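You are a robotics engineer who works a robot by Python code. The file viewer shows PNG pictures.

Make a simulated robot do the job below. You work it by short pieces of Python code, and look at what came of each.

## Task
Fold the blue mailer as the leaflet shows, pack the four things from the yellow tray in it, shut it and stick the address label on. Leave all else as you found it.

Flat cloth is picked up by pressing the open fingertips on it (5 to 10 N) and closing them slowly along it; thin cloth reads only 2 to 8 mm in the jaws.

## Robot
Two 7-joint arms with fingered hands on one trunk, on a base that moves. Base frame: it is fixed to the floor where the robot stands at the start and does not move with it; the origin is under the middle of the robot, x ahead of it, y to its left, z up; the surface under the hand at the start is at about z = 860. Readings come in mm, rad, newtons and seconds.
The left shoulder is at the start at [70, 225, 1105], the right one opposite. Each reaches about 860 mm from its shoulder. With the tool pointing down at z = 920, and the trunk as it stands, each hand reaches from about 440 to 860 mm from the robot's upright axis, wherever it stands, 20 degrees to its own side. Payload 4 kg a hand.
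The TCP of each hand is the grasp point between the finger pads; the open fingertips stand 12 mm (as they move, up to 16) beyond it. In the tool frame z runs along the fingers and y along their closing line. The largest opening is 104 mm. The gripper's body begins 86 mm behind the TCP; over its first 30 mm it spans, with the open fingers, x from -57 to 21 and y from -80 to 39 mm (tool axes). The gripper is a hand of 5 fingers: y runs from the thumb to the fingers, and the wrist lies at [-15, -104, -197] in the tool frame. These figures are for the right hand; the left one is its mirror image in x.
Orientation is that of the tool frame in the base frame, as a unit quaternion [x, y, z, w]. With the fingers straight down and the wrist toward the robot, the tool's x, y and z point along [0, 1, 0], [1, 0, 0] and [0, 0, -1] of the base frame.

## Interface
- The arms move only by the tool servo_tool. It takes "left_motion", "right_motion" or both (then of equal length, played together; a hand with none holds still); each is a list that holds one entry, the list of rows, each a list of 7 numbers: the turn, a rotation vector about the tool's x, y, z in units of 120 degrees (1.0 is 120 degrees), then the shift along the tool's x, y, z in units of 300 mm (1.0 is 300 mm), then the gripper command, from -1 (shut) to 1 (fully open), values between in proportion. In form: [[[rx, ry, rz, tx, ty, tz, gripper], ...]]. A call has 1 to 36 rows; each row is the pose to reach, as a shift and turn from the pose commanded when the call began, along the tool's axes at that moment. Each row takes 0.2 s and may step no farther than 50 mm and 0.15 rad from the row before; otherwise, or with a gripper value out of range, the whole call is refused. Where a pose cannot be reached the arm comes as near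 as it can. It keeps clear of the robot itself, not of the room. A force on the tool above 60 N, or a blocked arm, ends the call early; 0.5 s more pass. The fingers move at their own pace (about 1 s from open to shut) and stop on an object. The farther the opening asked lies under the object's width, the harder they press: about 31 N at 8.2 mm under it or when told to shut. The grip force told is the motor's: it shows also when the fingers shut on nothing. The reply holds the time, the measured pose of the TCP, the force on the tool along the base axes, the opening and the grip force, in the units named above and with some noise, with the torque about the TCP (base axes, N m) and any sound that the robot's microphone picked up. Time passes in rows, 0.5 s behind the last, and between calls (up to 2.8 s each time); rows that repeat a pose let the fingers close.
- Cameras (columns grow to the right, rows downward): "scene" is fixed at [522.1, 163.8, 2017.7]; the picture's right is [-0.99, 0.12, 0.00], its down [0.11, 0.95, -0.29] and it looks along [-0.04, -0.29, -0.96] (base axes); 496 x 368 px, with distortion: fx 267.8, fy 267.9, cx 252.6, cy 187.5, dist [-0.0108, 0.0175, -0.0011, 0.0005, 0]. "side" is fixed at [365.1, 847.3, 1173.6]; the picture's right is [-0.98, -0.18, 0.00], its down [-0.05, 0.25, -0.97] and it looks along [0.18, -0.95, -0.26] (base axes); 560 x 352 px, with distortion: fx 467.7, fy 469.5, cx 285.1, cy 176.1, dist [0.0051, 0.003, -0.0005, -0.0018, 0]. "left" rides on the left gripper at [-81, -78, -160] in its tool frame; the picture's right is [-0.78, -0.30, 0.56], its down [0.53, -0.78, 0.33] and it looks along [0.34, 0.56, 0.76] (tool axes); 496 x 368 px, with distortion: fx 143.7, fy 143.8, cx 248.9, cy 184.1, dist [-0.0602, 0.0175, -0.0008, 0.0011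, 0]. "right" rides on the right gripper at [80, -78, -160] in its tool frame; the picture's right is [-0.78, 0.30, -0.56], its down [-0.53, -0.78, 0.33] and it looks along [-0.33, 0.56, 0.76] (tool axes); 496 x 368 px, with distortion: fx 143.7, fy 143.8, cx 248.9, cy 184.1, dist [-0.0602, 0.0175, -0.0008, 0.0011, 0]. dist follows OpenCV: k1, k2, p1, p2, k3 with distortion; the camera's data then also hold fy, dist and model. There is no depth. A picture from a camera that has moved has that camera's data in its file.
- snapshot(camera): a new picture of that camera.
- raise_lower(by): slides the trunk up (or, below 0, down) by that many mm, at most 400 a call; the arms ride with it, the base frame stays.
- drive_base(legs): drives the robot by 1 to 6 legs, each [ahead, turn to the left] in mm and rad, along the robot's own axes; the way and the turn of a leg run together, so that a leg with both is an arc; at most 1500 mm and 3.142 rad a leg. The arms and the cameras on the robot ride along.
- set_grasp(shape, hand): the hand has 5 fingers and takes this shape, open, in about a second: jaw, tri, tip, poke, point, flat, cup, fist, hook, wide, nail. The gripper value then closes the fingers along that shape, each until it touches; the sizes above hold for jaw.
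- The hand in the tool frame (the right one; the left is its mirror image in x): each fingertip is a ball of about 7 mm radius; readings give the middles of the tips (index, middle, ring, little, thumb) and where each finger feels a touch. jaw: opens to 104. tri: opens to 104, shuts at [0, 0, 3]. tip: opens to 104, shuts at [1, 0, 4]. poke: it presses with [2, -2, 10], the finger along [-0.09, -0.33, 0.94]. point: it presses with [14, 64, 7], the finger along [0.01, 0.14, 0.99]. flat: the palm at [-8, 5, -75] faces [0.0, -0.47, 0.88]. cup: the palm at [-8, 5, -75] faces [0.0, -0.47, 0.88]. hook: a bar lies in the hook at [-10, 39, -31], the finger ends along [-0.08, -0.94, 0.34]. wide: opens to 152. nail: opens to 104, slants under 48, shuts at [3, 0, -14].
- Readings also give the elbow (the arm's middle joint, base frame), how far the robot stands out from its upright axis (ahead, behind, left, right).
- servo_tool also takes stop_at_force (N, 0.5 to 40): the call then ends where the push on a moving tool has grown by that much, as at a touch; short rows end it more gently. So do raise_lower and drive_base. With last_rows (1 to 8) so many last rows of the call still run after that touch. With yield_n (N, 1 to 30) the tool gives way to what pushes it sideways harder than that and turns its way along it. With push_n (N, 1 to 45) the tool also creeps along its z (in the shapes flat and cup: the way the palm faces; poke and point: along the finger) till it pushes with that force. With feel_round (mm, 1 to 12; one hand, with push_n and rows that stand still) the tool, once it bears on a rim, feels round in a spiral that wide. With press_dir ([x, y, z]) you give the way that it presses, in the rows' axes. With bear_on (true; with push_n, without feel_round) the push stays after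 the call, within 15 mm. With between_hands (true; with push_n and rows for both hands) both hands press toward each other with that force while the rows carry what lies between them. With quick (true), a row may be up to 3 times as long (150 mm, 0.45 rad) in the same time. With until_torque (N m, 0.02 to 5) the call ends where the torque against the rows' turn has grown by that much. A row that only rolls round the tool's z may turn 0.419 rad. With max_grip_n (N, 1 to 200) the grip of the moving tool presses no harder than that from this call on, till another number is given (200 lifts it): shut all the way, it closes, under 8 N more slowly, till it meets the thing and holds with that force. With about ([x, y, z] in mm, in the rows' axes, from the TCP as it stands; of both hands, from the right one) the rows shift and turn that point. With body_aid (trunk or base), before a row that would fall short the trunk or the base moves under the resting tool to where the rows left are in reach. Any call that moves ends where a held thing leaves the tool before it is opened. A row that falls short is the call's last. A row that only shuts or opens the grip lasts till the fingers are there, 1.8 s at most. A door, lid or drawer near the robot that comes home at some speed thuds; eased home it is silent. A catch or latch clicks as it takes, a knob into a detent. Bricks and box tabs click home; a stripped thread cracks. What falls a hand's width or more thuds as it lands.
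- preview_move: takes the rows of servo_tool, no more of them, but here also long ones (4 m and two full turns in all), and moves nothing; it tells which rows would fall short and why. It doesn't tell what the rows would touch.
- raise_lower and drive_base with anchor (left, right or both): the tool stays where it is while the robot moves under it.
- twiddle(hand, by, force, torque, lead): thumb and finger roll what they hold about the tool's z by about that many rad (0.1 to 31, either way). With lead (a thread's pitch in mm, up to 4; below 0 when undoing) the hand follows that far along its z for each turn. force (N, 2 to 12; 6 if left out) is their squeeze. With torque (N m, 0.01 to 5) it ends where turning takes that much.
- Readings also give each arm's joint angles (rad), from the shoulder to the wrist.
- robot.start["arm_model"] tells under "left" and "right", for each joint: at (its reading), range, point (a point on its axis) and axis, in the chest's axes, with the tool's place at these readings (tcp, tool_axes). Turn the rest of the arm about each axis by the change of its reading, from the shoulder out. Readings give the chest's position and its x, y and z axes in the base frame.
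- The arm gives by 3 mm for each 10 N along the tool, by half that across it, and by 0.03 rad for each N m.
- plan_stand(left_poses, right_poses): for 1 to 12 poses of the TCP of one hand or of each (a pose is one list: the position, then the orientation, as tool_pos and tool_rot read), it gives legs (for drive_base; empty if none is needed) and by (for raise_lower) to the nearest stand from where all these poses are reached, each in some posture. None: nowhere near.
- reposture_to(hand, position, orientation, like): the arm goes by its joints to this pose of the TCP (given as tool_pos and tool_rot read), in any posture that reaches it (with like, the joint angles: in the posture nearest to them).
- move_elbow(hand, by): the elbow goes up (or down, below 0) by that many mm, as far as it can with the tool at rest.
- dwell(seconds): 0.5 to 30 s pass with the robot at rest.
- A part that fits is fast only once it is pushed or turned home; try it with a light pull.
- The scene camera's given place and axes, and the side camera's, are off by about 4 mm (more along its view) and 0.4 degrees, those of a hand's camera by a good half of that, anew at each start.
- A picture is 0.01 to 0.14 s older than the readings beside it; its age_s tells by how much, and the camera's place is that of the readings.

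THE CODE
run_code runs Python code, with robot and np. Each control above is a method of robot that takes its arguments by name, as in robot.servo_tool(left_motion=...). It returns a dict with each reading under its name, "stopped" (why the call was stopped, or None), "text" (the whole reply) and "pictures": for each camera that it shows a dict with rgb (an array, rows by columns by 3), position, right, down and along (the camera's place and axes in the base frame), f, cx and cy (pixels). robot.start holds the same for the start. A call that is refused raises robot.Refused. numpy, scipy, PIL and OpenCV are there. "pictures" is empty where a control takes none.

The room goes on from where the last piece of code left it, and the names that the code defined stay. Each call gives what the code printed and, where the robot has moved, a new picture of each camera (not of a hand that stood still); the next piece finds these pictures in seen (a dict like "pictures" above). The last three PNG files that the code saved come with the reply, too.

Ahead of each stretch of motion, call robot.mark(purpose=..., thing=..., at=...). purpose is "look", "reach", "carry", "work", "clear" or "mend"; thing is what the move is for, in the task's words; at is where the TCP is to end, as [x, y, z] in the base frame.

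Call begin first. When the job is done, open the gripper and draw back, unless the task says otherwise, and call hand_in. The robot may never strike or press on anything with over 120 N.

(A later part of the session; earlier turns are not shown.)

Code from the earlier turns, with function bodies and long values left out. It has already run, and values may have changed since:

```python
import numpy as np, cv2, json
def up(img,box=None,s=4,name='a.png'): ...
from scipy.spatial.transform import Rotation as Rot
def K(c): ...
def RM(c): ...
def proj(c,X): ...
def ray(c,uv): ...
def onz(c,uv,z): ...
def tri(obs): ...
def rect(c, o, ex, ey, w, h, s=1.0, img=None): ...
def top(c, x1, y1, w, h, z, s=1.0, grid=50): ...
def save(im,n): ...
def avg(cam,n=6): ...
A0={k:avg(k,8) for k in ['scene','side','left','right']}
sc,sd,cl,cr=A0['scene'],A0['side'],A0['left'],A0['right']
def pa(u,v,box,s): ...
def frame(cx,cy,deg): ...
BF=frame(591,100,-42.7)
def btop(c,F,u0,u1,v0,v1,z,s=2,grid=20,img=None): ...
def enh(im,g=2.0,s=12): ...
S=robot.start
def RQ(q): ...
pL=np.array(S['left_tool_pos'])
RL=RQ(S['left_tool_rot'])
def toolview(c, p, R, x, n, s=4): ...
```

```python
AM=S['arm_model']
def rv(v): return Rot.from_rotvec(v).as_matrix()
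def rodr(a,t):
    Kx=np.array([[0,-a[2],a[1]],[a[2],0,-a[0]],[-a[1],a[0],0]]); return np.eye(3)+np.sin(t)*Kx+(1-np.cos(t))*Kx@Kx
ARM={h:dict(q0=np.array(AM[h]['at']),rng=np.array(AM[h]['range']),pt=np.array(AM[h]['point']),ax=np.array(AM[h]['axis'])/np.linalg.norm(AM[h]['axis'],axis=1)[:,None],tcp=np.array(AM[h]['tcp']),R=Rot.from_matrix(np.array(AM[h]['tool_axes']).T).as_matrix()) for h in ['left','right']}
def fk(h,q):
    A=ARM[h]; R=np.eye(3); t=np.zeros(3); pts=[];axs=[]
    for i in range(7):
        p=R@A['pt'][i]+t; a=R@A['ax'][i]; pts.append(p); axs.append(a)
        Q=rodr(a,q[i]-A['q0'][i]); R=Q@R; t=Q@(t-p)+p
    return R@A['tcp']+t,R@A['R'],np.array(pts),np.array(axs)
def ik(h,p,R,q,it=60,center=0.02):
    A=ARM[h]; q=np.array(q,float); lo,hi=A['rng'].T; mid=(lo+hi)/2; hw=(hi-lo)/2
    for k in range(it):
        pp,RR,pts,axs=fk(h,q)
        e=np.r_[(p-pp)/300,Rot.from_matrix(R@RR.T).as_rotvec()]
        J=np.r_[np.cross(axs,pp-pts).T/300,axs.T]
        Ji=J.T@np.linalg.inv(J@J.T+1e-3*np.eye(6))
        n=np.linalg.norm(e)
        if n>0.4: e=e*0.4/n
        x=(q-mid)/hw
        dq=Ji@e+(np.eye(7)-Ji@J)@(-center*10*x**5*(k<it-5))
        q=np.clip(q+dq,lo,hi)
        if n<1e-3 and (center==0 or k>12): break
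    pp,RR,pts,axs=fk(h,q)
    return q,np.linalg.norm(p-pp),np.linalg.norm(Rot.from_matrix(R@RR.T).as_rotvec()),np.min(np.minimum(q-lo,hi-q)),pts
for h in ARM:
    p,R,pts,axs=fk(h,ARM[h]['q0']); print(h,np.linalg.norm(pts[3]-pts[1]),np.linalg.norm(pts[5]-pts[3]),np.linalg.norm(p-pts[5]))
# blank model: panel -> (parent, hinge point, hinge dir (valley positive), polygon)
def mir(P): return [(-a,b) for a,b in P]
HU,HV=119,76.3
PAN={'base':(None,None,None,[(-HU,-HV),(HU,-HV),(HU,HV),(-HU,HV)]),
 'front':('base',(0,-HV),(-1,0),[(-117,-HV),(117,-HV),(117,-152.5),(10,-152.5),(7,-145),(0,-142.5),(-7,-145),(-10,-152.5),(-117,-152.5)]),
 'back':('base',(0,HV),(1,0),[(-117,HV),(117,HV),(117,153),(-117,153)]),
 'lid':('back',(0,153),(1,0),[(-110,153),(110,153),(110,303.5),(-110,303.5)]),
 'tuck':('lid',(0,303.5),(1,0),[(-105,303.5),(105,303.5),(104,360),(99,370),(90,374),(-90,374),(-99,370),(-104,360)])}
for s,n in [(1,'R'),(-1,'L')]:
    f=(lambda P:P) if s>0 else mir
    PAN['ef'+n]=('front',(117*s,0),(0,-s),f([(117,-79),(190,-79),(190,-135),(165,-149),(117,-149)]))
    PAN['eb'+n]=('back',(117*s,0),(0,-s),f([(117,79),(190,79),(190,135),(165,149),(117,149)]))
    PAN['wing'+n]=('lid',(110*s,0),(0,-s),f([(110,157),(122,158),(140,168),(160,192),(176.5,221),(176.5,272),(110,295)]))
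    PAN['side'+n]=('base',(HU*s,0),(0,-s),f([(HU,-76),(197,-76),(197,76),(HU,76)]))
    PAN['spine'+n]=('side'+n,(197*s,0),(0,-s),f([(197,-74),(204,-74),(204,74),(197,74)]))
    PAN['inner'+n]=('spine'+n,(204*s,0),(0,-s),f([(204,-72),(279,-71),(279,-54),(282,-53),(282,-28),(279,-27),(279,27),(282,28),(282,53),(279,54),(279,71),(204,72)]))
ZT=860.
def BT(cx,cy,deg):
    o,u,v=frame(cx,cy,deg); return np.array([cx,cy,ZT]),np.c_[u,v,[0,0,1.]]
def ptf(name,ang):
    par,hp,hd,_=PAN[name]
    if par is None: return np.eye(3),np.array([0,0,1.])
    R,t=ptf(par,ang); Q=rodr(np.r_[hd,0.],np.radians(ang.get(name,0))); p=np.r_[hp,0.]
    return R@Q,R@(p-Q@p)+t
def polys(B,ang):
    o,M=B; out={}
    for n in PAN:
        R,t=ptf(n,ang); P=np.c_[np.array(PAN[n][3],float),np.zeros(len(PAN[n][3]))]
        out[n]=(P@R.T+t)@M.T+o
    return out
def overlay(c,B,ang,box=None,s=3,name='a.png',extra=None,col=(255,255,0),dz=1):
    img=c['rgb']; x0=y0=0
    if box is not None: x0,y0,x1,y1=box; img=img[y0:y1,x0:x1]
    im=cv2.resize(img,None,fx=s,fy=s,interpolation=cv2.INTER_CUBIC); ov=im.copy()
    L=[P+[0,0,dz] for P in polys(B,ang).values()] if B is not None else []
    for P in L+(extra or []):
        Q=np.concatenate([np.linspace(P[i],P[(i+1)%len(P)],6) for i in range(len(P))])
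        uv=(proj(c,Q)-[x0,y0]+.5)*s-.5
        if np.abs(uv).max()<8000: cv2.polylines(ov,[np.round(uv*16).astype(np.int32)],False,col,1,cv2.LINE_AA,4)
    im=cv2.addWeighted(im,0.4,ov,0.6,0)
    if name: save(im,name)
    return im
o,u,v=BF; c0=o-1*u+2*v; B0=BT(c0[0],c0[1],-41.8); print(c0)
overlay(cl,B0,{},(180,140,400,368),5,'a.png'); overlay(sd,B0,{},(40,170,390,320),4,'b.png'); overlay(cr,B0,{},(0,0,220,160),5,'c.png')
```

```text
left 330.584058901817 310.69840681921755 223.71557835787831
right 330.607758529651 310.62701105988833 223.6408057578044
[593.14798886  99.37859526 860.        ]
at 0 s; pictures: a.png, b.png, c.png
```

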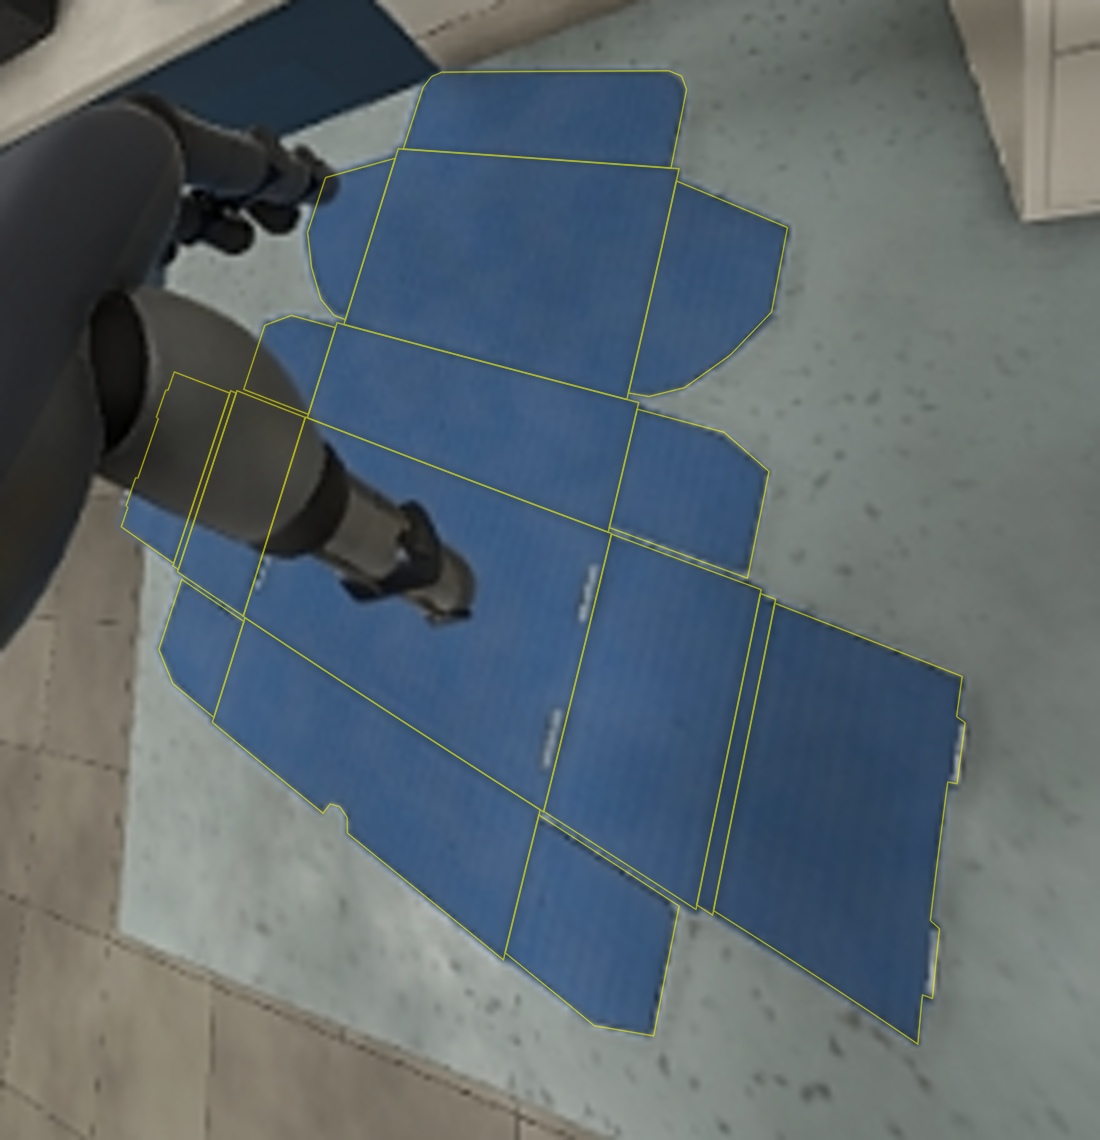

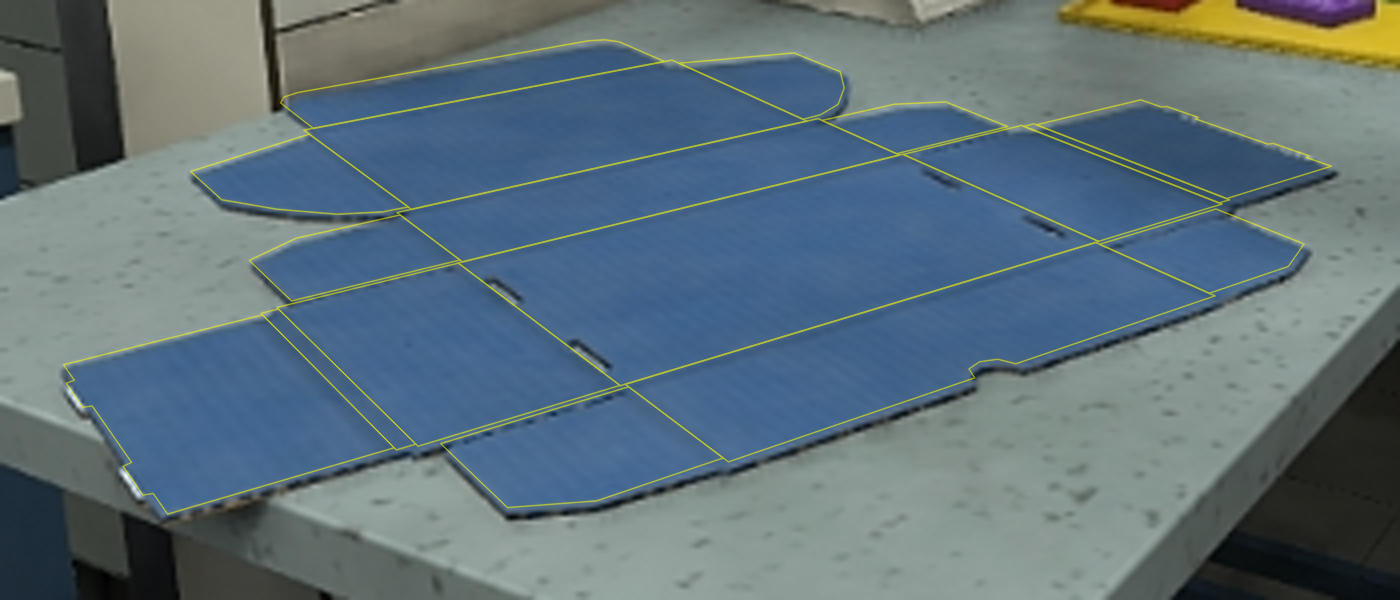

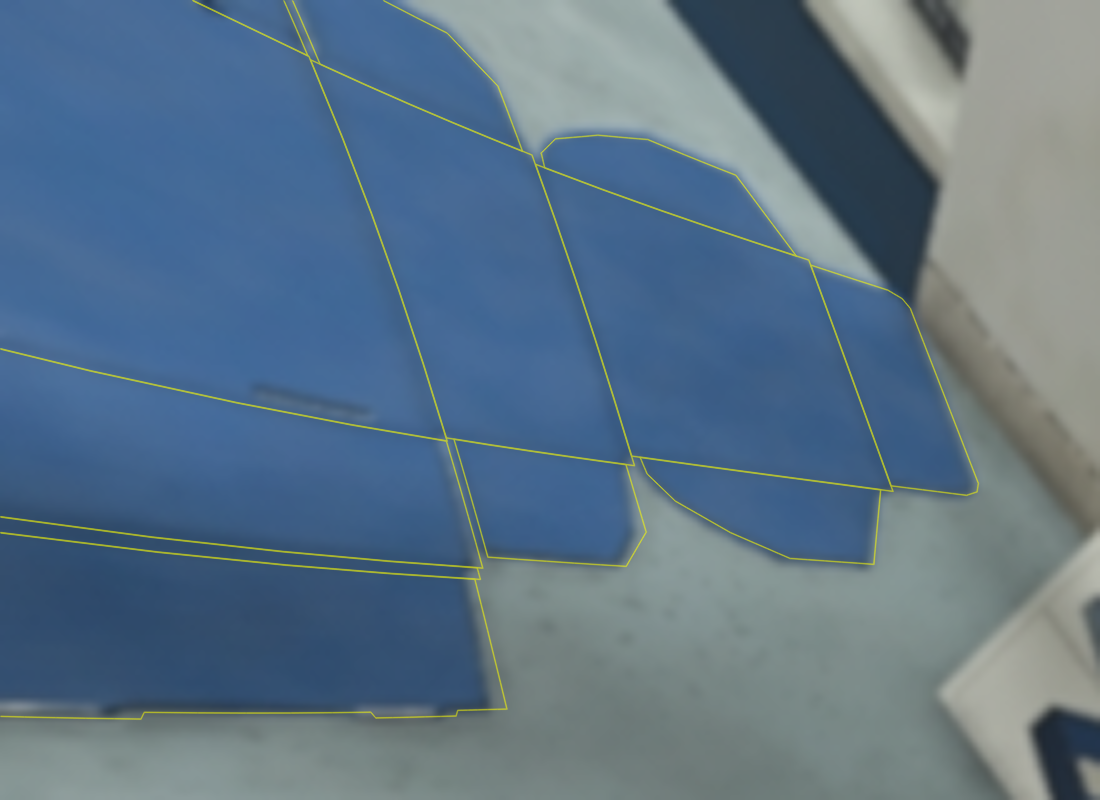

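```python
from scipy.optimize import least_squares
from scipy.ndimage import map_coordinates, gaussian_filter
from matplotlib.path import Path if False else None
```

```text
Traceback (most recent call last):
  File "code9", line 4
    from matplotlib.path import Path if False else None
                                     ^^
SyntaxError: invalid syntax
at 0 s; pictures: none, as the robot has not moved
```

```python
from scipy.optimize import least_squares
from scipy.ndimage import map_coordinates, gaussian_filter
def adj(c,x):
    d=dict(c); M=RM(c); M2=rv(np.array(x[3:6]))@M
    d['right'],d['down'],d['along']=M2; d['position']=c['position']+np.array(x[:3])@M; return d
def blue(c):
    f=c['rgb'].astype(float); return (f[...,2]-f[...,0])/(f.sum(2)+30)*3
# outline samples in flat coords
def inside(pt):
    return any(cv2.pointPolygonTest(np.array(PAN[n][3],np.float32),(float(pt[0]),float(pt[1])),False)>=0 for n in PAN)
OUT=[]
for n in PAN:
    P=np.array(PAN[n][3],float)
    for i in range(len(P)):
        a,b=P[i],P[(i+1)%len(P)]; L=np.linalg.norm(b-a)
        if L<30: continue
        d=(b-a)/L; nn=np.array([d[1],-d[0]])
        for t in np.arange(8,L-7,10):
            p=a+d*t
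            i1,i2=inside(p+nn*9),inside(p-nn*9)
            if i1!=i2 and not n.startswith('innerX'): OUT.append((p,nn if i2 else -nn))
OP=np.array([o[0] for o in OUT]); ON=np.array([o[1] for o in OUT]); print(len(OP))
def findedges(c,X,N,w=5):
    Bl=blue(c); uv=proj(c,X); T=np.cross(N,[0,0,1.]); t=proj(c,X+T)-uv; t/=np.linalg.norm(t,axis=1)[:,None]+1e-9
    n=np.c_[t[:,1],-t[:,0]]; n*=np.sign(((proj(c,X+N)-uv)*n).sum(1))[:,None]
    s=np.arange(-w,w+.01,0.25); res=[]
    for i in range(len(X)):
        if not(6<uv[i,0]<Bl.shape[1]-6 and 6<uv[i,1]<Bl.shape[0]-6): continue
        pts=uv[i]+s[:,None]*n[i]; val=map_coordinates(Bl,[pts[:,1],pts[:,0]],order=1)
        lum=map_coordinates(c['rgb'].astype(float).mean(2),[pts[:,1],pts[:,0]],order=1)
        a,b=val[:5].mean(),val[-5:].mean()
        if a>0.45 and b<0.2 and lum[-5:].mean()>100:
            g=map_coordinates(c['rgb'][...,0].astype(float),[pts[:,1],pts[:,0]],order=1)
            th=(g[:5].mean()+g[-5:].mean())/2; k=np.where((g[:-1]<th)&(g[1:]>=th))[0]
            if len(k)==0: continue
            k=k[-1]; ss=s[k]+0.25*(th-g[k])/(g[k+1]-g[k]); res.append((i,uv[i]+ss*n[i],n[i]))
    return res
names=['scene','side','left','right']
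def worldpts(b,c):
    o,M=BT(b[0],b[1],b[2]); X=np.c_[OP*[1+b[4],1+b[4]],np.zeros(len(OP))]@M.T+o; N=np.c_[ON,np.zeros(len(ON))]@M.T
    facing=((c['position']-X)*N).sum(1)>0
    X[:,2]=b[3]+np.where(facing,0,2.0); return X,N
x=np.zeros(29); b0=np.array([593.1,99.4,-41.8,860,0])
for it in range(3):
    E={}
    for j,k in enumerate(names):
        c=adj(A0[k],x[5+6*j:11+6*j]); X,N=worldpts(b0+x[:5],c); E[k]=findedges(c,X,N)
    def f(x):
        r=[]
        for j,k in enumerate(names):
            c=adj(A0[k],x[5+6*j:11+6*j]); X,N=worldpts(b0+x[:5],c); uv=proj(c,X)
            r+= [((uv[i]-p)@n)/0.8 for i,p,n in E[k]]
            sg=np.array([3,3,5,.005,.005,.005])*(1 if j<2 else .55); r+=list(x[5+6*j:11+6*j]/sg)
        r.append(x[3]/3); r.append(x[4]/0.01)
        return np.array(r)
    sol=least_squares(f,x,loss='soft_l1',x_scale=np.r_[1,1,1,1,.01,np.tile([1,1,1,.002,.002,.002],4)]); x=sol.x
    print({k:len(E[k]) for k in E},np.std(sol.fun))
np.set_printoptions(precision=3,suppress=True,linewidth=160)
print(b0+x[:5]); print(x[5:].reshape(4,6))
CAL={k:x[5+6*j:11+6*j].copy() for j,k in enumerate(names)}; bfit=b0+x[:5]
C0={k:adj(A0[k],CAL[k]) for k in names}
TF=frame(269,-93,-19)
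for k,n in [('scene','a.png'),('side','b.png'),('left','c.png')]:
    save(btop(C0[k],TF,-600,200,-60,700,bfit[3]-860,1.6,20),n)
```

```text
148
{'scene': 102, 'side': 118, 'left': 110, 'right': 71} 0.3759475548800358
{'scene': 96, 'side': 122, 'left': 110, 'right': 72} 0.4211797005695909
{'scene': 96, 'side': 122, 'left': 110, 'right': 72} 0.4209823835062976
[591.476 100.7   -42.026 860.345   0.005]
[[ 0.248  1.664  0.282  0.007 -0.003  0.   ]
 [-2.394  0.68   2.792 -0.004 -0.001  0.002]
 [ 0.172  1.179 -0.954  0.001 -0.001 -0.001]
 [ 0.989 -0.165  0.152 -0.001 -0.002  0.004]]
at 0 s; pictures: a.png, b.png, c.png
```

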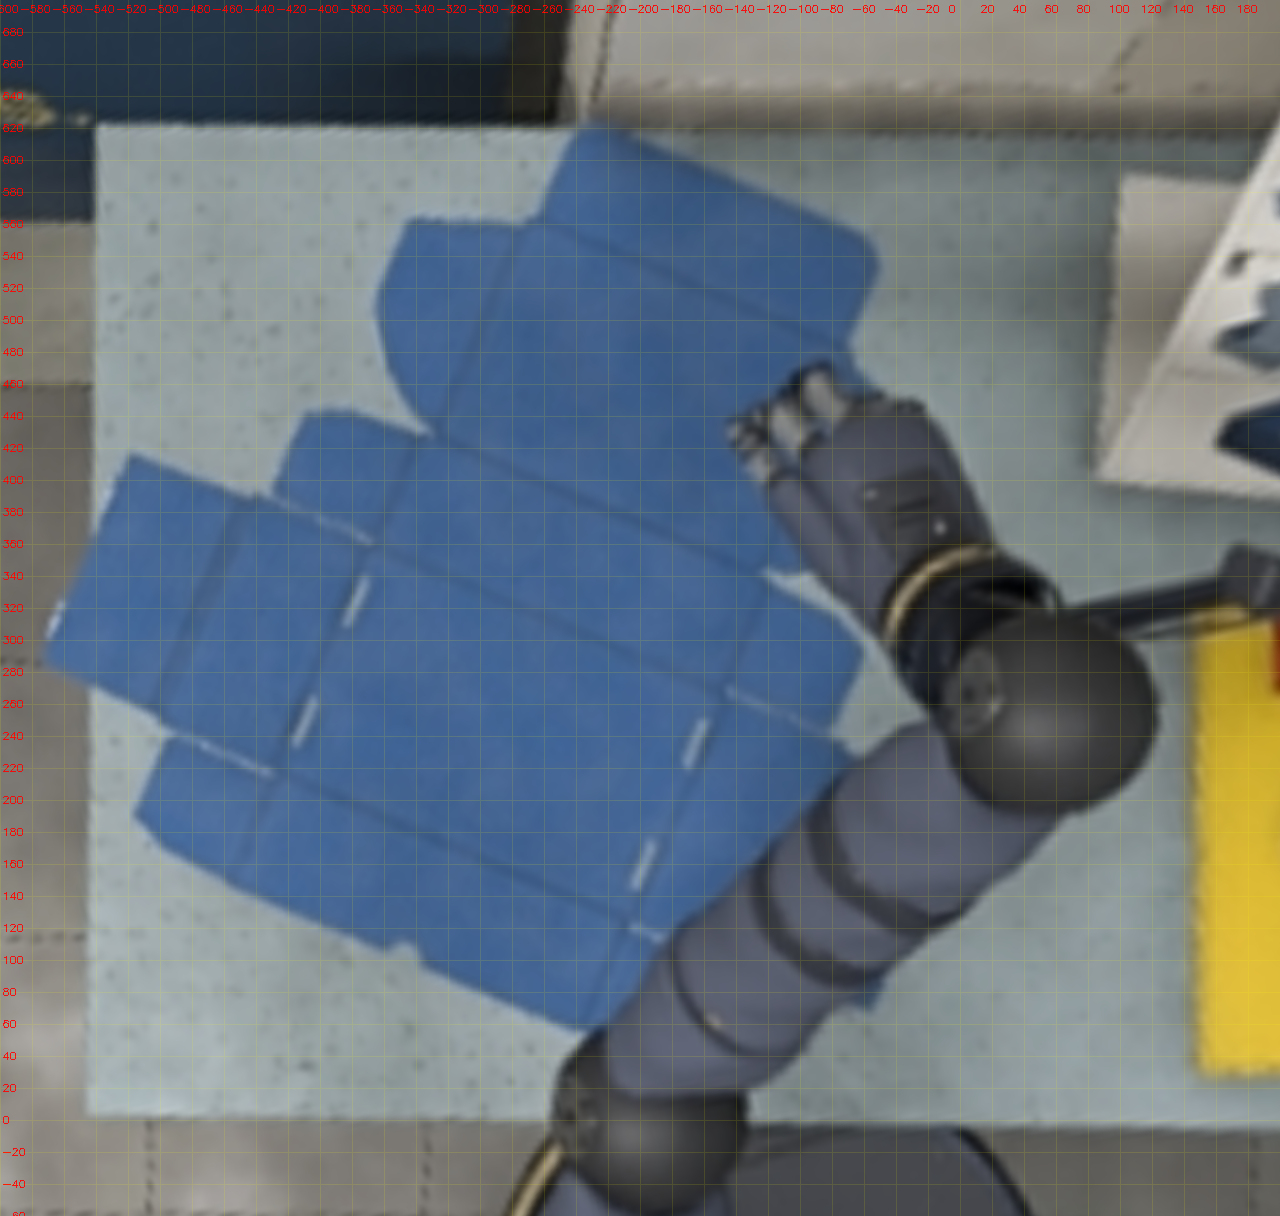

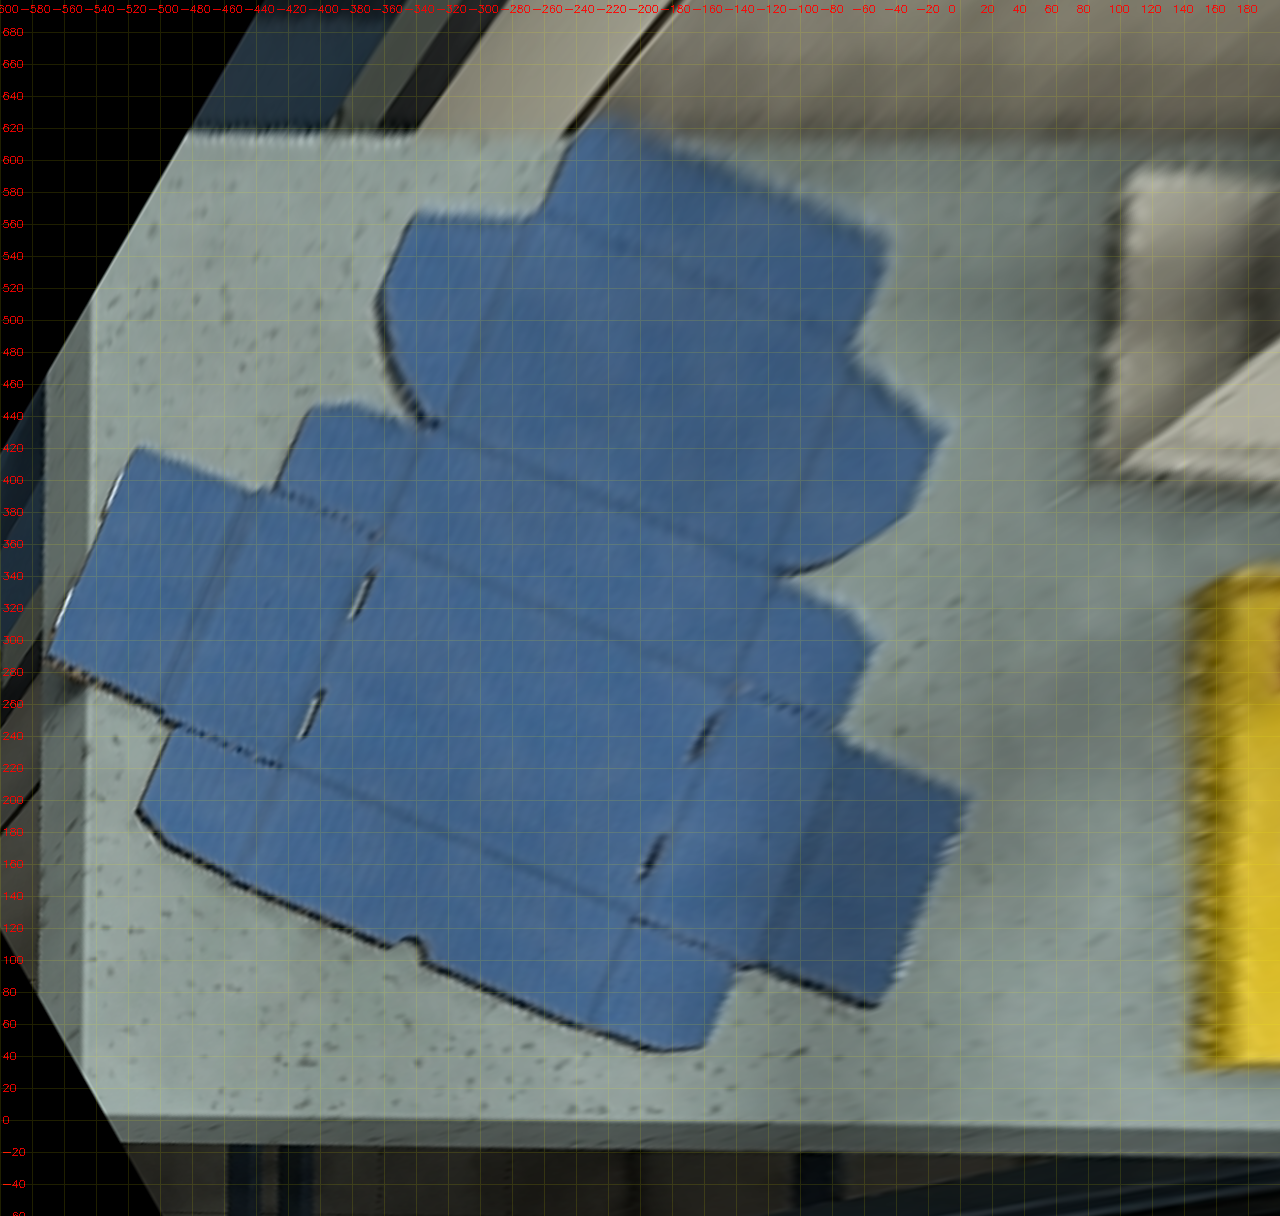

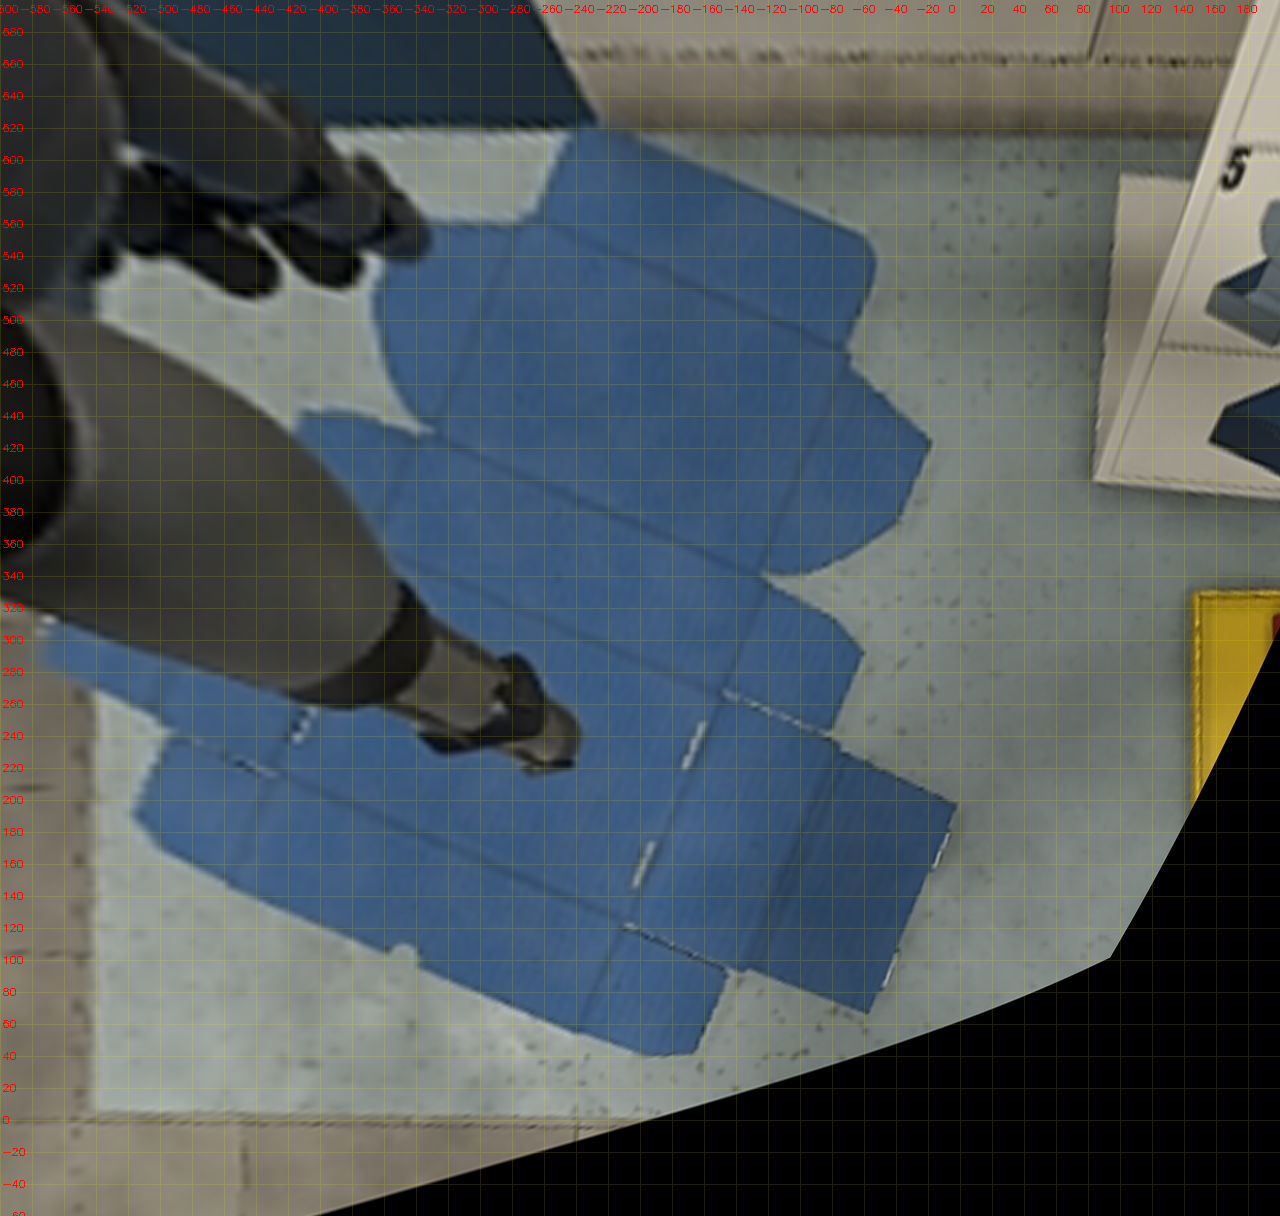

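```python
TB=BT(449.9,420.1,-19.6)
def inF(B,p): return B[0]+B[1]@np.asarray(p,float)
def toF(B,p): return (np.asarray(p,float)-B[0])@B[1]
def Bat(b,a,rel): p=inF(TB,[b,a,0]); return BT(p[0],p[1],-19.6+rel)
def nrm(v): v=np.asarray(v,float); return v/np.linalg.norm(v)
def Rz(d): return rodr([0,0,1.],np.radians(d))
def Rx(d): return rodr([1.,0,0],np.radians(d))
def Ry(d): return rodr([0,1.,0],np.radians(d))
R0=np.array([[1.,0,0],[0,1,0],[0,0,-1]]); R0[:,0]=np.cross(R0[:,1],R0[:,2])  # in box axes: y=+v, z down
def ori(yaw=0,pitch=0,roll=0):
    # yaw about up, pitch: z tips toward the fingers' side (wrist low), roll about horizontal y direction (+: top of hand to its right)
    return Rz(yaw)@Ry(roll)@Rx(pitch)@R0
def oyz(y,z):
    z=nrm(z); y=np.asarray(y,float); y=nrm(y-z*(y@z)); return np.c_[np.cross(y,z),y,z]
def lerp3(op,a,b,c):
    a,b,c=map(lambda x:np.array(x,float),(a,b,c))
    return a+(b-a)*op/104 if op<=104 else b+(c-b)*(op-104)/48
def handcaps(h,op,shape='jaw'):
    F={'i':[((6,25,-75),)*3,((6,35,-29),(6,47,-35),(6,58,-42)),((6,22,-8),(6,55,-14),(6,73,-27)),((6,7,4),(6,59,3),(6,84,-14))],
       'm':[((-11,30,-85),)*3,((-11,33,-36),(-11,60,-43),(-11,66,-50)),((-11,22,-12),(-11,64,-16),(-11,79,-31)),((-11,7,4),(-11,59,4),(-11,86,-14))],
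       'r':[((-28,29,-85),)*3,((-28,32,-38),(-28,57,-44),(-28,64,-52)),((-28,22,-15),(-28,62,-19),(-28,78,-34)),((-27,8,0),(-28,60,0),(-28,86,-17))],
       'l':[((-46,28,-86),)*3,((-45,30,-45),(-45,46,-52),(-45,55,-58)),((-43,21,-26),(-44,54,-35),(-44,70,-46)),((-42,10,-12),(-43,57,-19),(-43,80,-34))],
       't':[((2,-28,-98),)*3,((2,-36,-48),(2,-44,-50),(2,-54,-55)),((0,-21,-16),(0,-54,-18),(0,-73,-29)),((0,-8,3),(0,-60,2),(0,-84,-13))]}
    C=[]
    for k,J in F.items():
        J=[lerp3(op,*j) for j in J]; rr=[9.5,8.5,7.3] if k!='t' else [14,9,7.5]
        for i in range(3): C.append((J[i],J[i+1],rr[i],k+str(i)))
    for x in (8,-8,-26,-43): C.append((np.array([x,25,-86.]),np.array([x*0.75-4,-45,-116.]),15,'palm'))
    C.append((np.array([-15,-66,-146.]),np.array([-15,-80,-165.]),38,'flange'))
    C.append((np.array([-15,-104,-197.]),np.array([-15,-104,-197.1]),42,'wrist'))
    C.append((np.array([15,-78,-160.]),np.array([70,-80,-162.]),9,'cam')); C.append((np.array([84,-84,-168.]),np.array([82,-80,-163.]),18,'cam'))
    if h=='left': C=[(a*[-1,1,1],b*[-1,1,1],r,n) for a,b,r,n in C]
    return C
def tip(h,k,op): return [c for c in handcaps(h,op) if c[3]==k+'2'][0][1]
def spheres(h,p,R,op,caps=None):
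    X=[];r=[];nm=[]
    for a,b,rr,n in (caps or handcaps(h,op)):
        m=max(2,int(np.linalg.norm(b-a)/6)+1)
        X.append(np.linspace(a,b,m)); r+=[rr]*m; nm+=[n]*m
    return np.concatenate(X)@R.T+p,np.array(r),nm
def dpoly(X,P):
    n=nrm(np.sum(np.cross(P,np.roll(P,-1,0)),0)); e1=nrm(P[1]-P[0]); e2=np.cross(n,e1)
    Y=(X-P[0])@np.c_[e1,e2,n]; Q=(P-P[0])@np.c_[e1,e2]; ins=np.zeros(len(X),bool); d=np.full(len(X),1e9)
    for i in range(len(Q)):
        a,b=Q[i],Q[(i+1)%len(Q)]; t=np.clip(((Y[:,:2]-a)@(b-a))/((b-a)@(b-a)),0,1)
        d=np.minimum(d,np.linalg.norm(Y[:,:2]-a-t[:,None]*(b-a),axis=1))
        ins^=((a[1]>Y[:,1])!=(b[1]>Y[:,1]))&(Y[:,0]<(b[0]-a[0])*(Y[:,1]-a[1])/(b[1]-a[1]+1e-12)+a[0])
    return np.hypot(np.where(ins,0,d),Y[:,2])
def dtable(X):
    Y=toF(TB,X); lo=np.array([0,0,-32.]); hi=np.array([1400,618,0.])
    q=np.maximum(lo-Y,Y-hi); return np.linalg.norm(np.maximum(q,0),axis=1)+np.minimum(q.max(1),0)
def clear(hands,B,ang,th=6):
    PS=polys(B,ang); out=[]; SP={}
    for h,a in hands.items():
        X,r,nm=SP[h]=spheres(h,*a)
        for n,P in PS.items():
            d=dpoly(X,P)-r-1; i=d.argmin()
            if d[i]<th: out.append('%s.%s-%s %.0f'%(h[0],nm[i],n,d[i]))
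        d=dtable(X)-r; i=d.argmin()
        if d[i]<th: out.append('%s.%s-TABLE %.0f'%(h[0],nm[i],d[i]))
    if len(SP)==2:
        (X,r,nm),(Y,s,mm)=SP.values(); D=np.linalg.norm(X[:,None]-Y[None],axis=2)-r[:,None]-s[None]; i,j=np.unravel_index(D.argmin(),D.shape)
        if D[i,j]<th+15: out.append('HANDS %s-%s %.0f'%(nm[i],mm[j],D[i,j]))
    return out
def draw(hands,B,ang,view=(-30,25),size=460,sc_=0.75,ctr=(0,20,70),title=''):
    az,el=np.radians(view); fw=np.array([-np.sin(az)*np.cos(el),np.cos(az)*np.cos(el),-np.sin(el)]); rt=np.array([np.cos(az),np.sin(az),0]); dn=np.cross(fw,rt)
    V=np.c_[rt,dn,fw]; pr=lambda X:(toF(B,X)-ctr)@V*sc_+[size/2,size/2,0]
    im=np.full((size,size,3),255,np.uint8); zb=np.full((size,size),1e9); yy,xx=np.mgrid[:size,:size]
    def poly(P,col):
        Q=pr(P); m=np.zeros((size,size),np.uint8); cv2.fillPoly(m,[np.round(Q[:,:2]).astype(np.int32)],1); cv2.polylines(m,[np.round(Q[:,:2]).astype(np.int32)],True,2)
        n=np.sum(np.cross(Q,np.roll(Q,-1,0)),0); n=nrm(n)
        z=Q[0,2]-((xx-Q[0,0])*n[0]+(yy-Q[0,1])*n[1])/n[2] if abs(n[2])>0.03 else np.full((size,size),Q[:,2].min())
        k=(m>0)&(z<zb); zb[k]=z[k]; im[k]=np.array(col)*(0.6+0.4*abs(n[2])); im[k&(m==2)]=(0,0,60)
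    poly(np.array([inF(TB,p) for p in [(0,0,-1),(1000,0,-1),(1000,618,-1),(0,618,-1)]]),(210,225,215))
    for n,P in polys(B,ang).items(): poly(P,(110,160,240))
    for h,a in hands.items():
        X,r,nm=spheres(h,*a); Q=pr(X)
        for q,rr,n in zip(Q,r*sc_,nm):
            x0,x1,y0,y1=[int(np.clip(t,0,size)) for t in (q[0]-rr-1,q[0]+rr+2,q[1]-rr-1,q[1]+rr+2)]
            d2=rr*rr-(xx[y0:y1,x0:x1]-q[0])**2-(yy[y0:y1,x0:x1]-q[1])**2; hh=np.sqrt(np.maximum(d2,0)); z=q[2]-hh
            k=(d2>0)&(z<zb[y0:y1,x0:x1]); zb[y0:y1,x0:x1][k]=z[k]
            col=np.array((240,150,90) if h=='left' else (130,210,120))*(0.75 if n[0]=='t' else 1)
            im[y0:y1,x0:x1][k]=(col*(0.45+0.55*hh[k][:,None]/rr)).astype(np.uint8)
    cv2.putText(im,title,(4,14),0,0.45,(0,0,0),1); return im
def sheet(ims,n,name):
    while len(ims)%n: ims=ims+[np.zeros_like(ims[0])]
    save(np.concatenate([np.concatenate(ims[i:i+n],1) for i in range(0,len(ims),n)],0),name)
def pose(B,h,k,op,pt,Rb):
    # pose so that fingertip k (or TCP if None) is at box point pt
    R=B[1]@Rb; t=np.zeros(3) if k is None else (tip(h,k,op) if isinstance(k,str) else np.asarray(k,float))
    return inF(B,pt)-R@t,R,op
B0=BT(591.8,100.3,-42.0)
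B1=Bat(152,112,9)
print('base corners',[toF(TB,p)[:2].round() for p in polys(B1,{})['base']])
for n in ['wingL','front','innerL','lid']: print(n,[toF(TB,p)[:2].round() for p in polys(B1,{})[n]])
holdA=pose(B1,'right','t',104,(95,-40,9.5),ori(90,0,-25))
def lidpose(phi,r=150,u=-128,fw=30,op=40):
    Rb=oyz([0,0,-1],[np.cos(np.radians(fw)),np.sin(np.radians(fw)),0]); Q=Rx(phi)
    return pose(B1,'left','m',op,np.array([0,HV,1])+Q@np.array([u,r,-8.5]),Q@Rb)
ims=[]
for phi in [0,45,90,130]:
    H={'left':lidpose(phi),'right':holdA}; print(phi,clear(H,B1,{'back':phi}))
    ims+= [draw(H,B1,{'back':phi},(-25,25),title=str(phi)),draw(H,B1,{'back':phi},(-90,5)),draw(H,B1,{'back':phi},(0,89))]
sheet(ims[:6],3,'a.png'); sheet(ims[6:],3,'b.png')
```

```text
base corners [array([46., 18.]), array([281.,  55.]), array([258., 206.]), array([ 23., 169.])]
wingL [array([ 19., 250.]), array([  7., 249.]), array([-13., 256.]), array([-36., 277.]), array([-57., 303.]), array([-65., 353.]), array([ -3., 386.])]
front [array([48., 18.]), array([279.,  55.]), array([291., -20.]), array([186., -37.]), array([182., -30.]), array([174., -29.]), array([168., -32.]), array([166., -40.]), array([ 60., -57.])]
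innerL [array([-38.,   9.]), array([-112.,   -2.]), array([-115.,   15.]), array([-118.,   16.]), array([-122.,   40.]), array([-119.,   42.]), array([-128.,   95.]), array([-131.,   96.]), array([-135.,  120.]), array([-132.,  122.]), array([-135.,  138.]), array([-61., 151.])]
lid [array([ 19., 246.]), array([237., 280.]), array([213., 429.]), array([ -4., 395.])]
0 ['l.palm-ebL 1', 'l.i2-wingL 0', 'l.r2-TABLE -5', 'r.i2-base -3', 'r.i2-TABLE -1']
45 ['l.palm-ebL 1', 'l.i2-wingL 0', 'r.i2-base -3', 'r.i2-TABLE -1']
90 ['l.palm-ebL 1', 'l.m2-wingL 0', 'r.i2-base -3', 'r.i2-TABLE -1']
130 ['l.palm-ebL 1', 'l.m2-wingL 0', 'l.palm-spineL 3', 'l.flange-innerL -39', 'r.i2-base -3', 'r.flange-lid -11', 'r.flange-tuck -11', 'r.flange-wingR -8', 'r.i2-TABLE -1']
at 0 s; pictures: a.png, b.png
```

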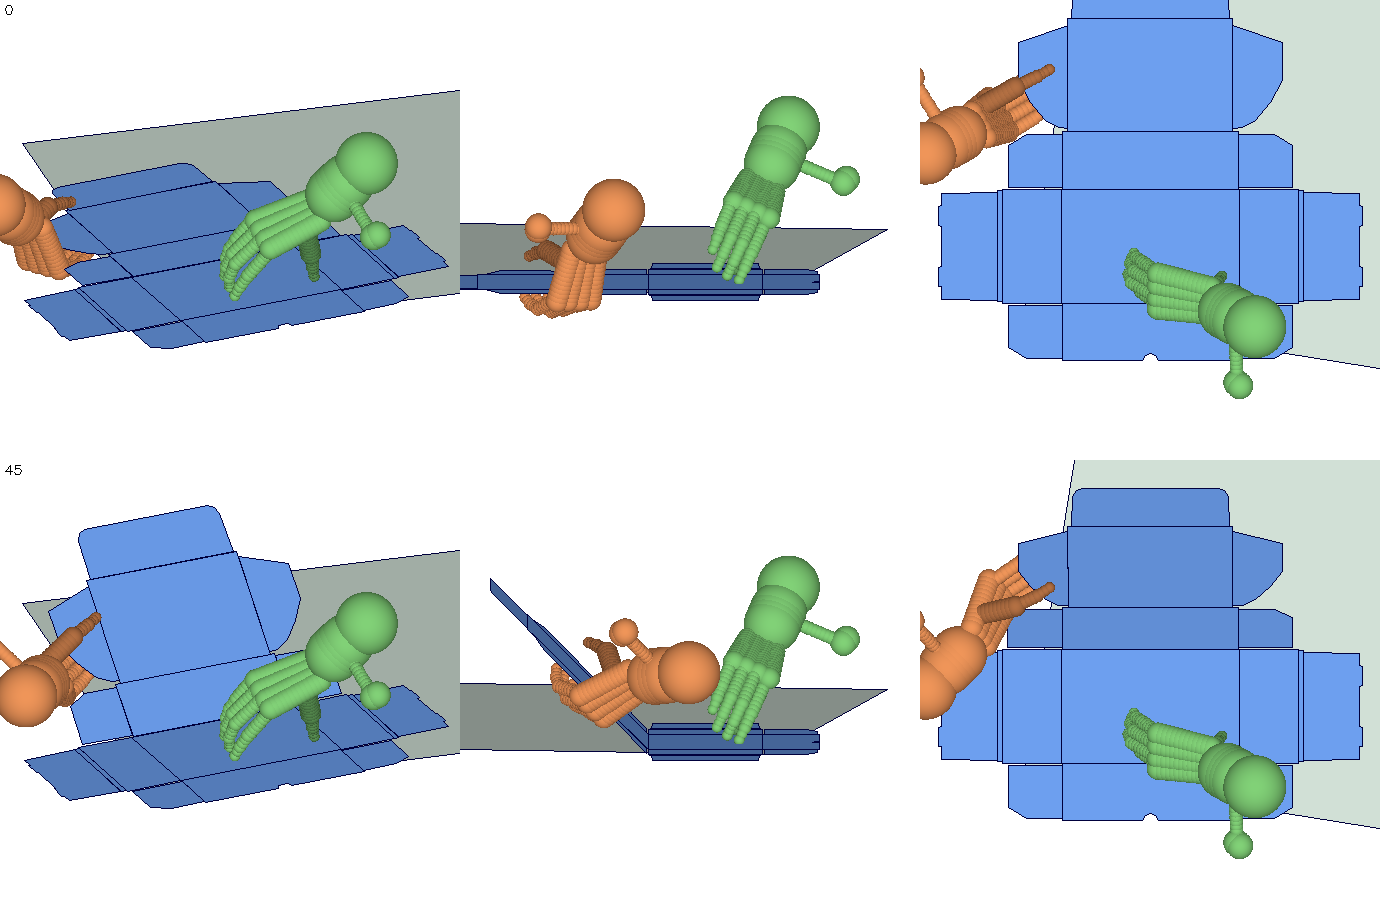

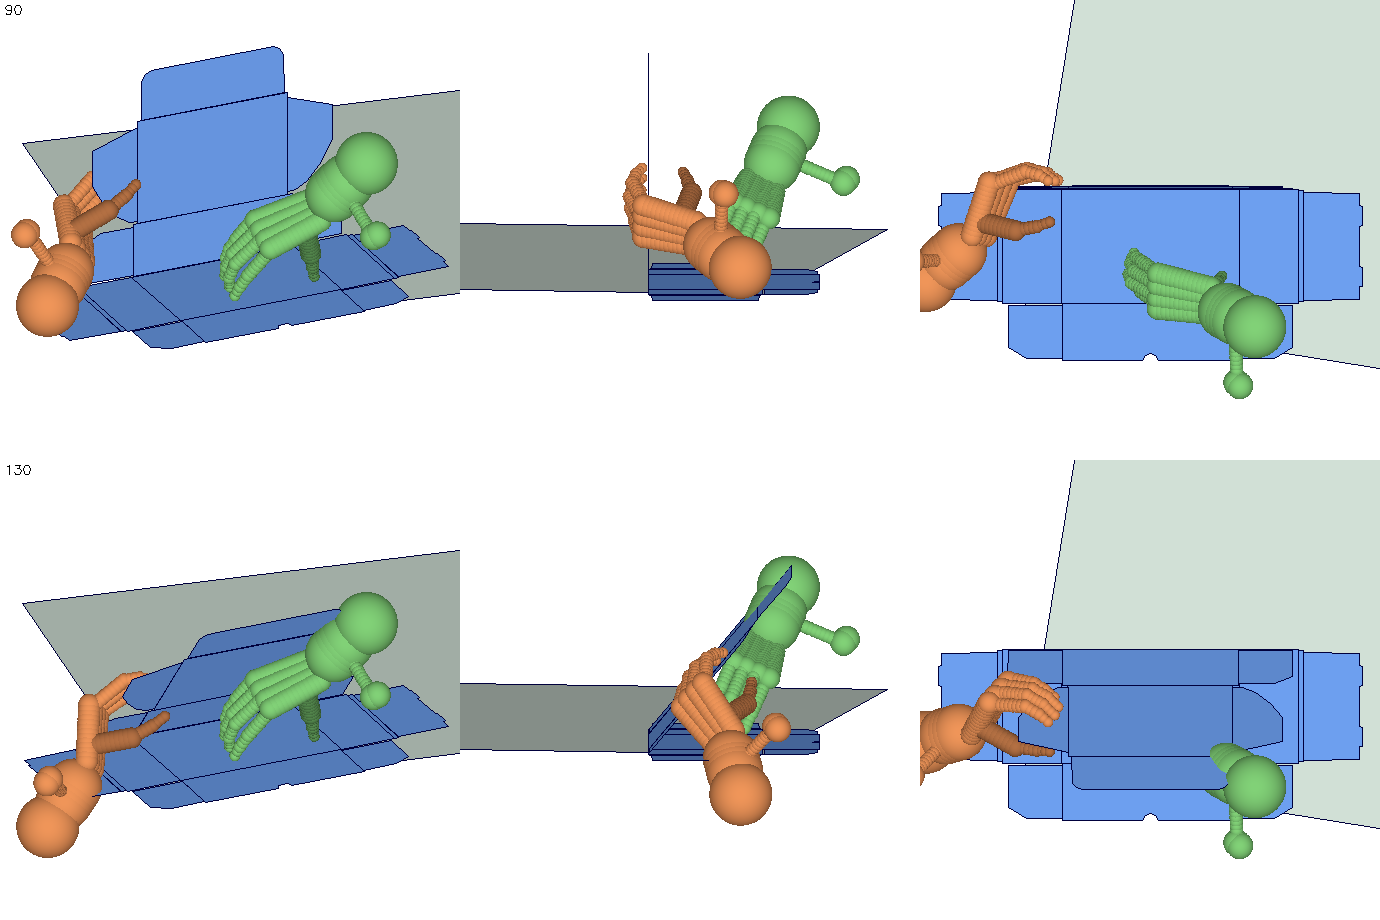

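```python
def lidpose(B,phi,r=160,u=-140,op=60):
    roll=np.interp(phi,[-10,0,90,135],[50,50,5,-15]); fw=np.interp(phi,[0,90,135],[25,25,20]); dn=np.interp(phi,[0,90,135],[0,10,20])
    Rb=Rz(fw)@Ry(dn)@Rx(-roll)@oyz([0,1,0],[1,0,0])
    return pose(B,'left','i',op,np.array([0,HV,1])+Rx(phi)@np.array([u,r,-8.3]),Rb)
def frontpose(B,phi,r=58,u=-85,op=70):
    Rb=ori(-45,np.interp(phi,[-20,0,130],[85,85,50]))
    return pose(B,'left','t',op,np.array([0,-HV,1])+Rx(-phi)@np.array([u,-r,-8.5]),Rb)
def flappose(B,s,phi,r=135,v=-10,op=104):
    h='left' if s<0 else 'right'
    Rb=ori(s*80,np.interp(phi,[-20,0,100],[90,90,50]))
    return pose(B,h,'t',op,np.array([s*HU,0,1])+Ry(-s*phi)@np.array([s*r,v,-8.5]),Rb)
holdA=lambda B:pose(B,'right','t',104,(95,-42,9.5),ori(90,1.5,-30))
holdB=lambda B:pose(B,'right','t',104,(100,-5,9.5),ori(90,0,0))
B2=Bat(230,135,-25)
KEY={'left':[('lid',[lidpose(B1,p) for p in (-8,0,45,90,135)]),('front',[frontpose(B1,p) for p in (-20,0,45,90,135)]),
  ('ears',[pose(B1,'left',None,150,(u,0,50),Ry(40)@oyz([0,1,0],[1,0,0])) for u in (-190,-90)]),
  ('flap',[flappose(B1,-1,p) for p in (-10,0,45,100)]),('roll',[pose(B1,'left',None,60,(-100,0,w),ori(-90,p)) for w,p in ((110,35),(30,0))]),
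  ('hold',[pose(B,'left',None,104,(-40,-5,10),ori(-90)) for B in (B1,B2)])],
 'right':[('hold',[holdA(B0),holdA(B1),holdB(B1)]),('ears',[pose(B2,'right',None,150,(u,0,50),Ry(-40)@oyz([0,1,0],[-1,0,0])) for u in (190,90)]),
  ('flap',[flappose(B2,1,p,v=-45) for p in (-10,0,45,100)]),('roll',[pose(B2,'right',None,60,(100,0,w),ori(90,p)) for w,p in ((110,35),(30,0))]),
  ('tray',[(np.array([460,-450,875.]),ori(-19+90)@np.eye(3) if False else Rz(-90)@ori(-19),60),(np.array([235,-470,875.]),Rz(-90)@ori(-8),60)])]}
def tochest(st,p,R):
    Q=Rz(st[2]); return (p-np.array([st[0],st[1],1105+st[3]]))@Q,Q.T@R
def test(st,verbose=True):
    bad=0
    for h in KEY:
        q=ARM[h]['q0'].copy()
        for n,L in KEY[h]:
            s=''
            for p,R,op in L:
                q,ep,er,mg,pts=ik(h,*tochest(st,p,R),q,80)
                s+=' [%s el%.1f j5 %.1f j6 %.1f j7 %.1f m%.2f]'%('ok' if ep<2 and er<.02 else 'X%.0f'%ep,q[3],q[4],q[5],q[6],mg)
            print(h[0],n,s)
print(B1[0],B2[0])
test((60,300,-12,80))
```

```text
[504.422 239.337 860.   ] [499.924 158.141 860.   ]
l lid  [ok el1.5 j5 0.8 j6 -1.1 j7 1.3 m0.43] [ok el1.5 j5 0.9 j6 -1.1 j7 1.5 m0.54] [ok el1.9 j5 0.8 j6 -1.0 j7 1.5 m0.58] [ok el2.3 j5 0.7 j6 -0.8 j7 1.3 m0.17] [ok el2.4 j5 1.1 j6 -0.2 j7 0.7 m0.07]
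l front  [ok el1.9 j5 0.3 j6 1.0 j7 0.0 m0.64] [ok el2.0 j5 0.4 j6 1.0 j7 -0.1 m0.56] [ok el2.2 j5 0.6 j6 0.7 j7 -0.2 m0.26] [ok el2.4 j5 0.9 j6 0.2 j7 -0.3 m0.12] [ok el2.3 j5 0.9 j6 -0.3 j7 -0.3 m0.17]
l ears  [ok el2.1 j5 1.3 j6 -0.9 j7 0.5 m0.39] [ok el2.2 j5 0.9 j6 -0.9 j7 0.9 m0.28]
l flap  [ok el1.0 j5 -0.0 j6 1.8 j7 1.1 m0.22] [ok el1.1 j5 0.0 j6 1.7 j7 1.1 m0.27] [ok el1.7 j5 0.0 j6 1.2 j7 1.2 m0.80] [ok el2.0 j5 -0.5 j6 0.6 j7 1.7 m0.47]
l roll  [ok el1.9 j5 -0.7 j6 0.9 j7 1.8 m0.66] [ok el1.9 j5 -1.4 j6 1.0 j7 2.4 m0.58]
l hold  [ok el1.9 j5 -1.5 j6 0.9 j7 2.6 m0.42] [ok el1.4 j5 -1.2 j6 1.2 j7 1.9 m0.77]
r hold  [ok el2.1 j5 0.2 j6 -1.5 j7 -1.0 m0.31] [ok el2.3 j5 0.5 j6 -1.5 j7 -1.0 m0.25] [ok el1.8 j5 1.1 j6 -1.5 j7 -0.6 m0.46]
r ears  [X50 el2.5 j5 0.5 j6 -1.0 j7 0.9 m0.00] [X7 el2.5 j5 -0.0 j6 -1.1 j7 1.4 m0.00]
r flap  [ok el1.7 j5 -0.3 j6 1.4 j7 0.9 m0.50] [ok el1.8 j5 -0.3 j6 1.4 j7 0.9 m0.45] [ok el2.4 j5 -0.6 j6 0.8 j7 1.3 m0.15] [X49 el2.5 j5 -0.2 j6 -0.4 j7 1.3 m0.00]
r roll  [ok el2.4 j5 -0.1 j6 -0.0 j7 1.3 m0.15] [ok el2.3 j5 1.1 j6 -0.6 j7 0.5 m0.25]
r tray  [ok el1.0 j5 1.9 j6 -0.6 j7 -0.3 m0.80] [ok el1.2 j5 2.4 j6 -0.8 j7 -1.1 m0.51]
at 0 s; pictures: none, as the robot has not moved
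```

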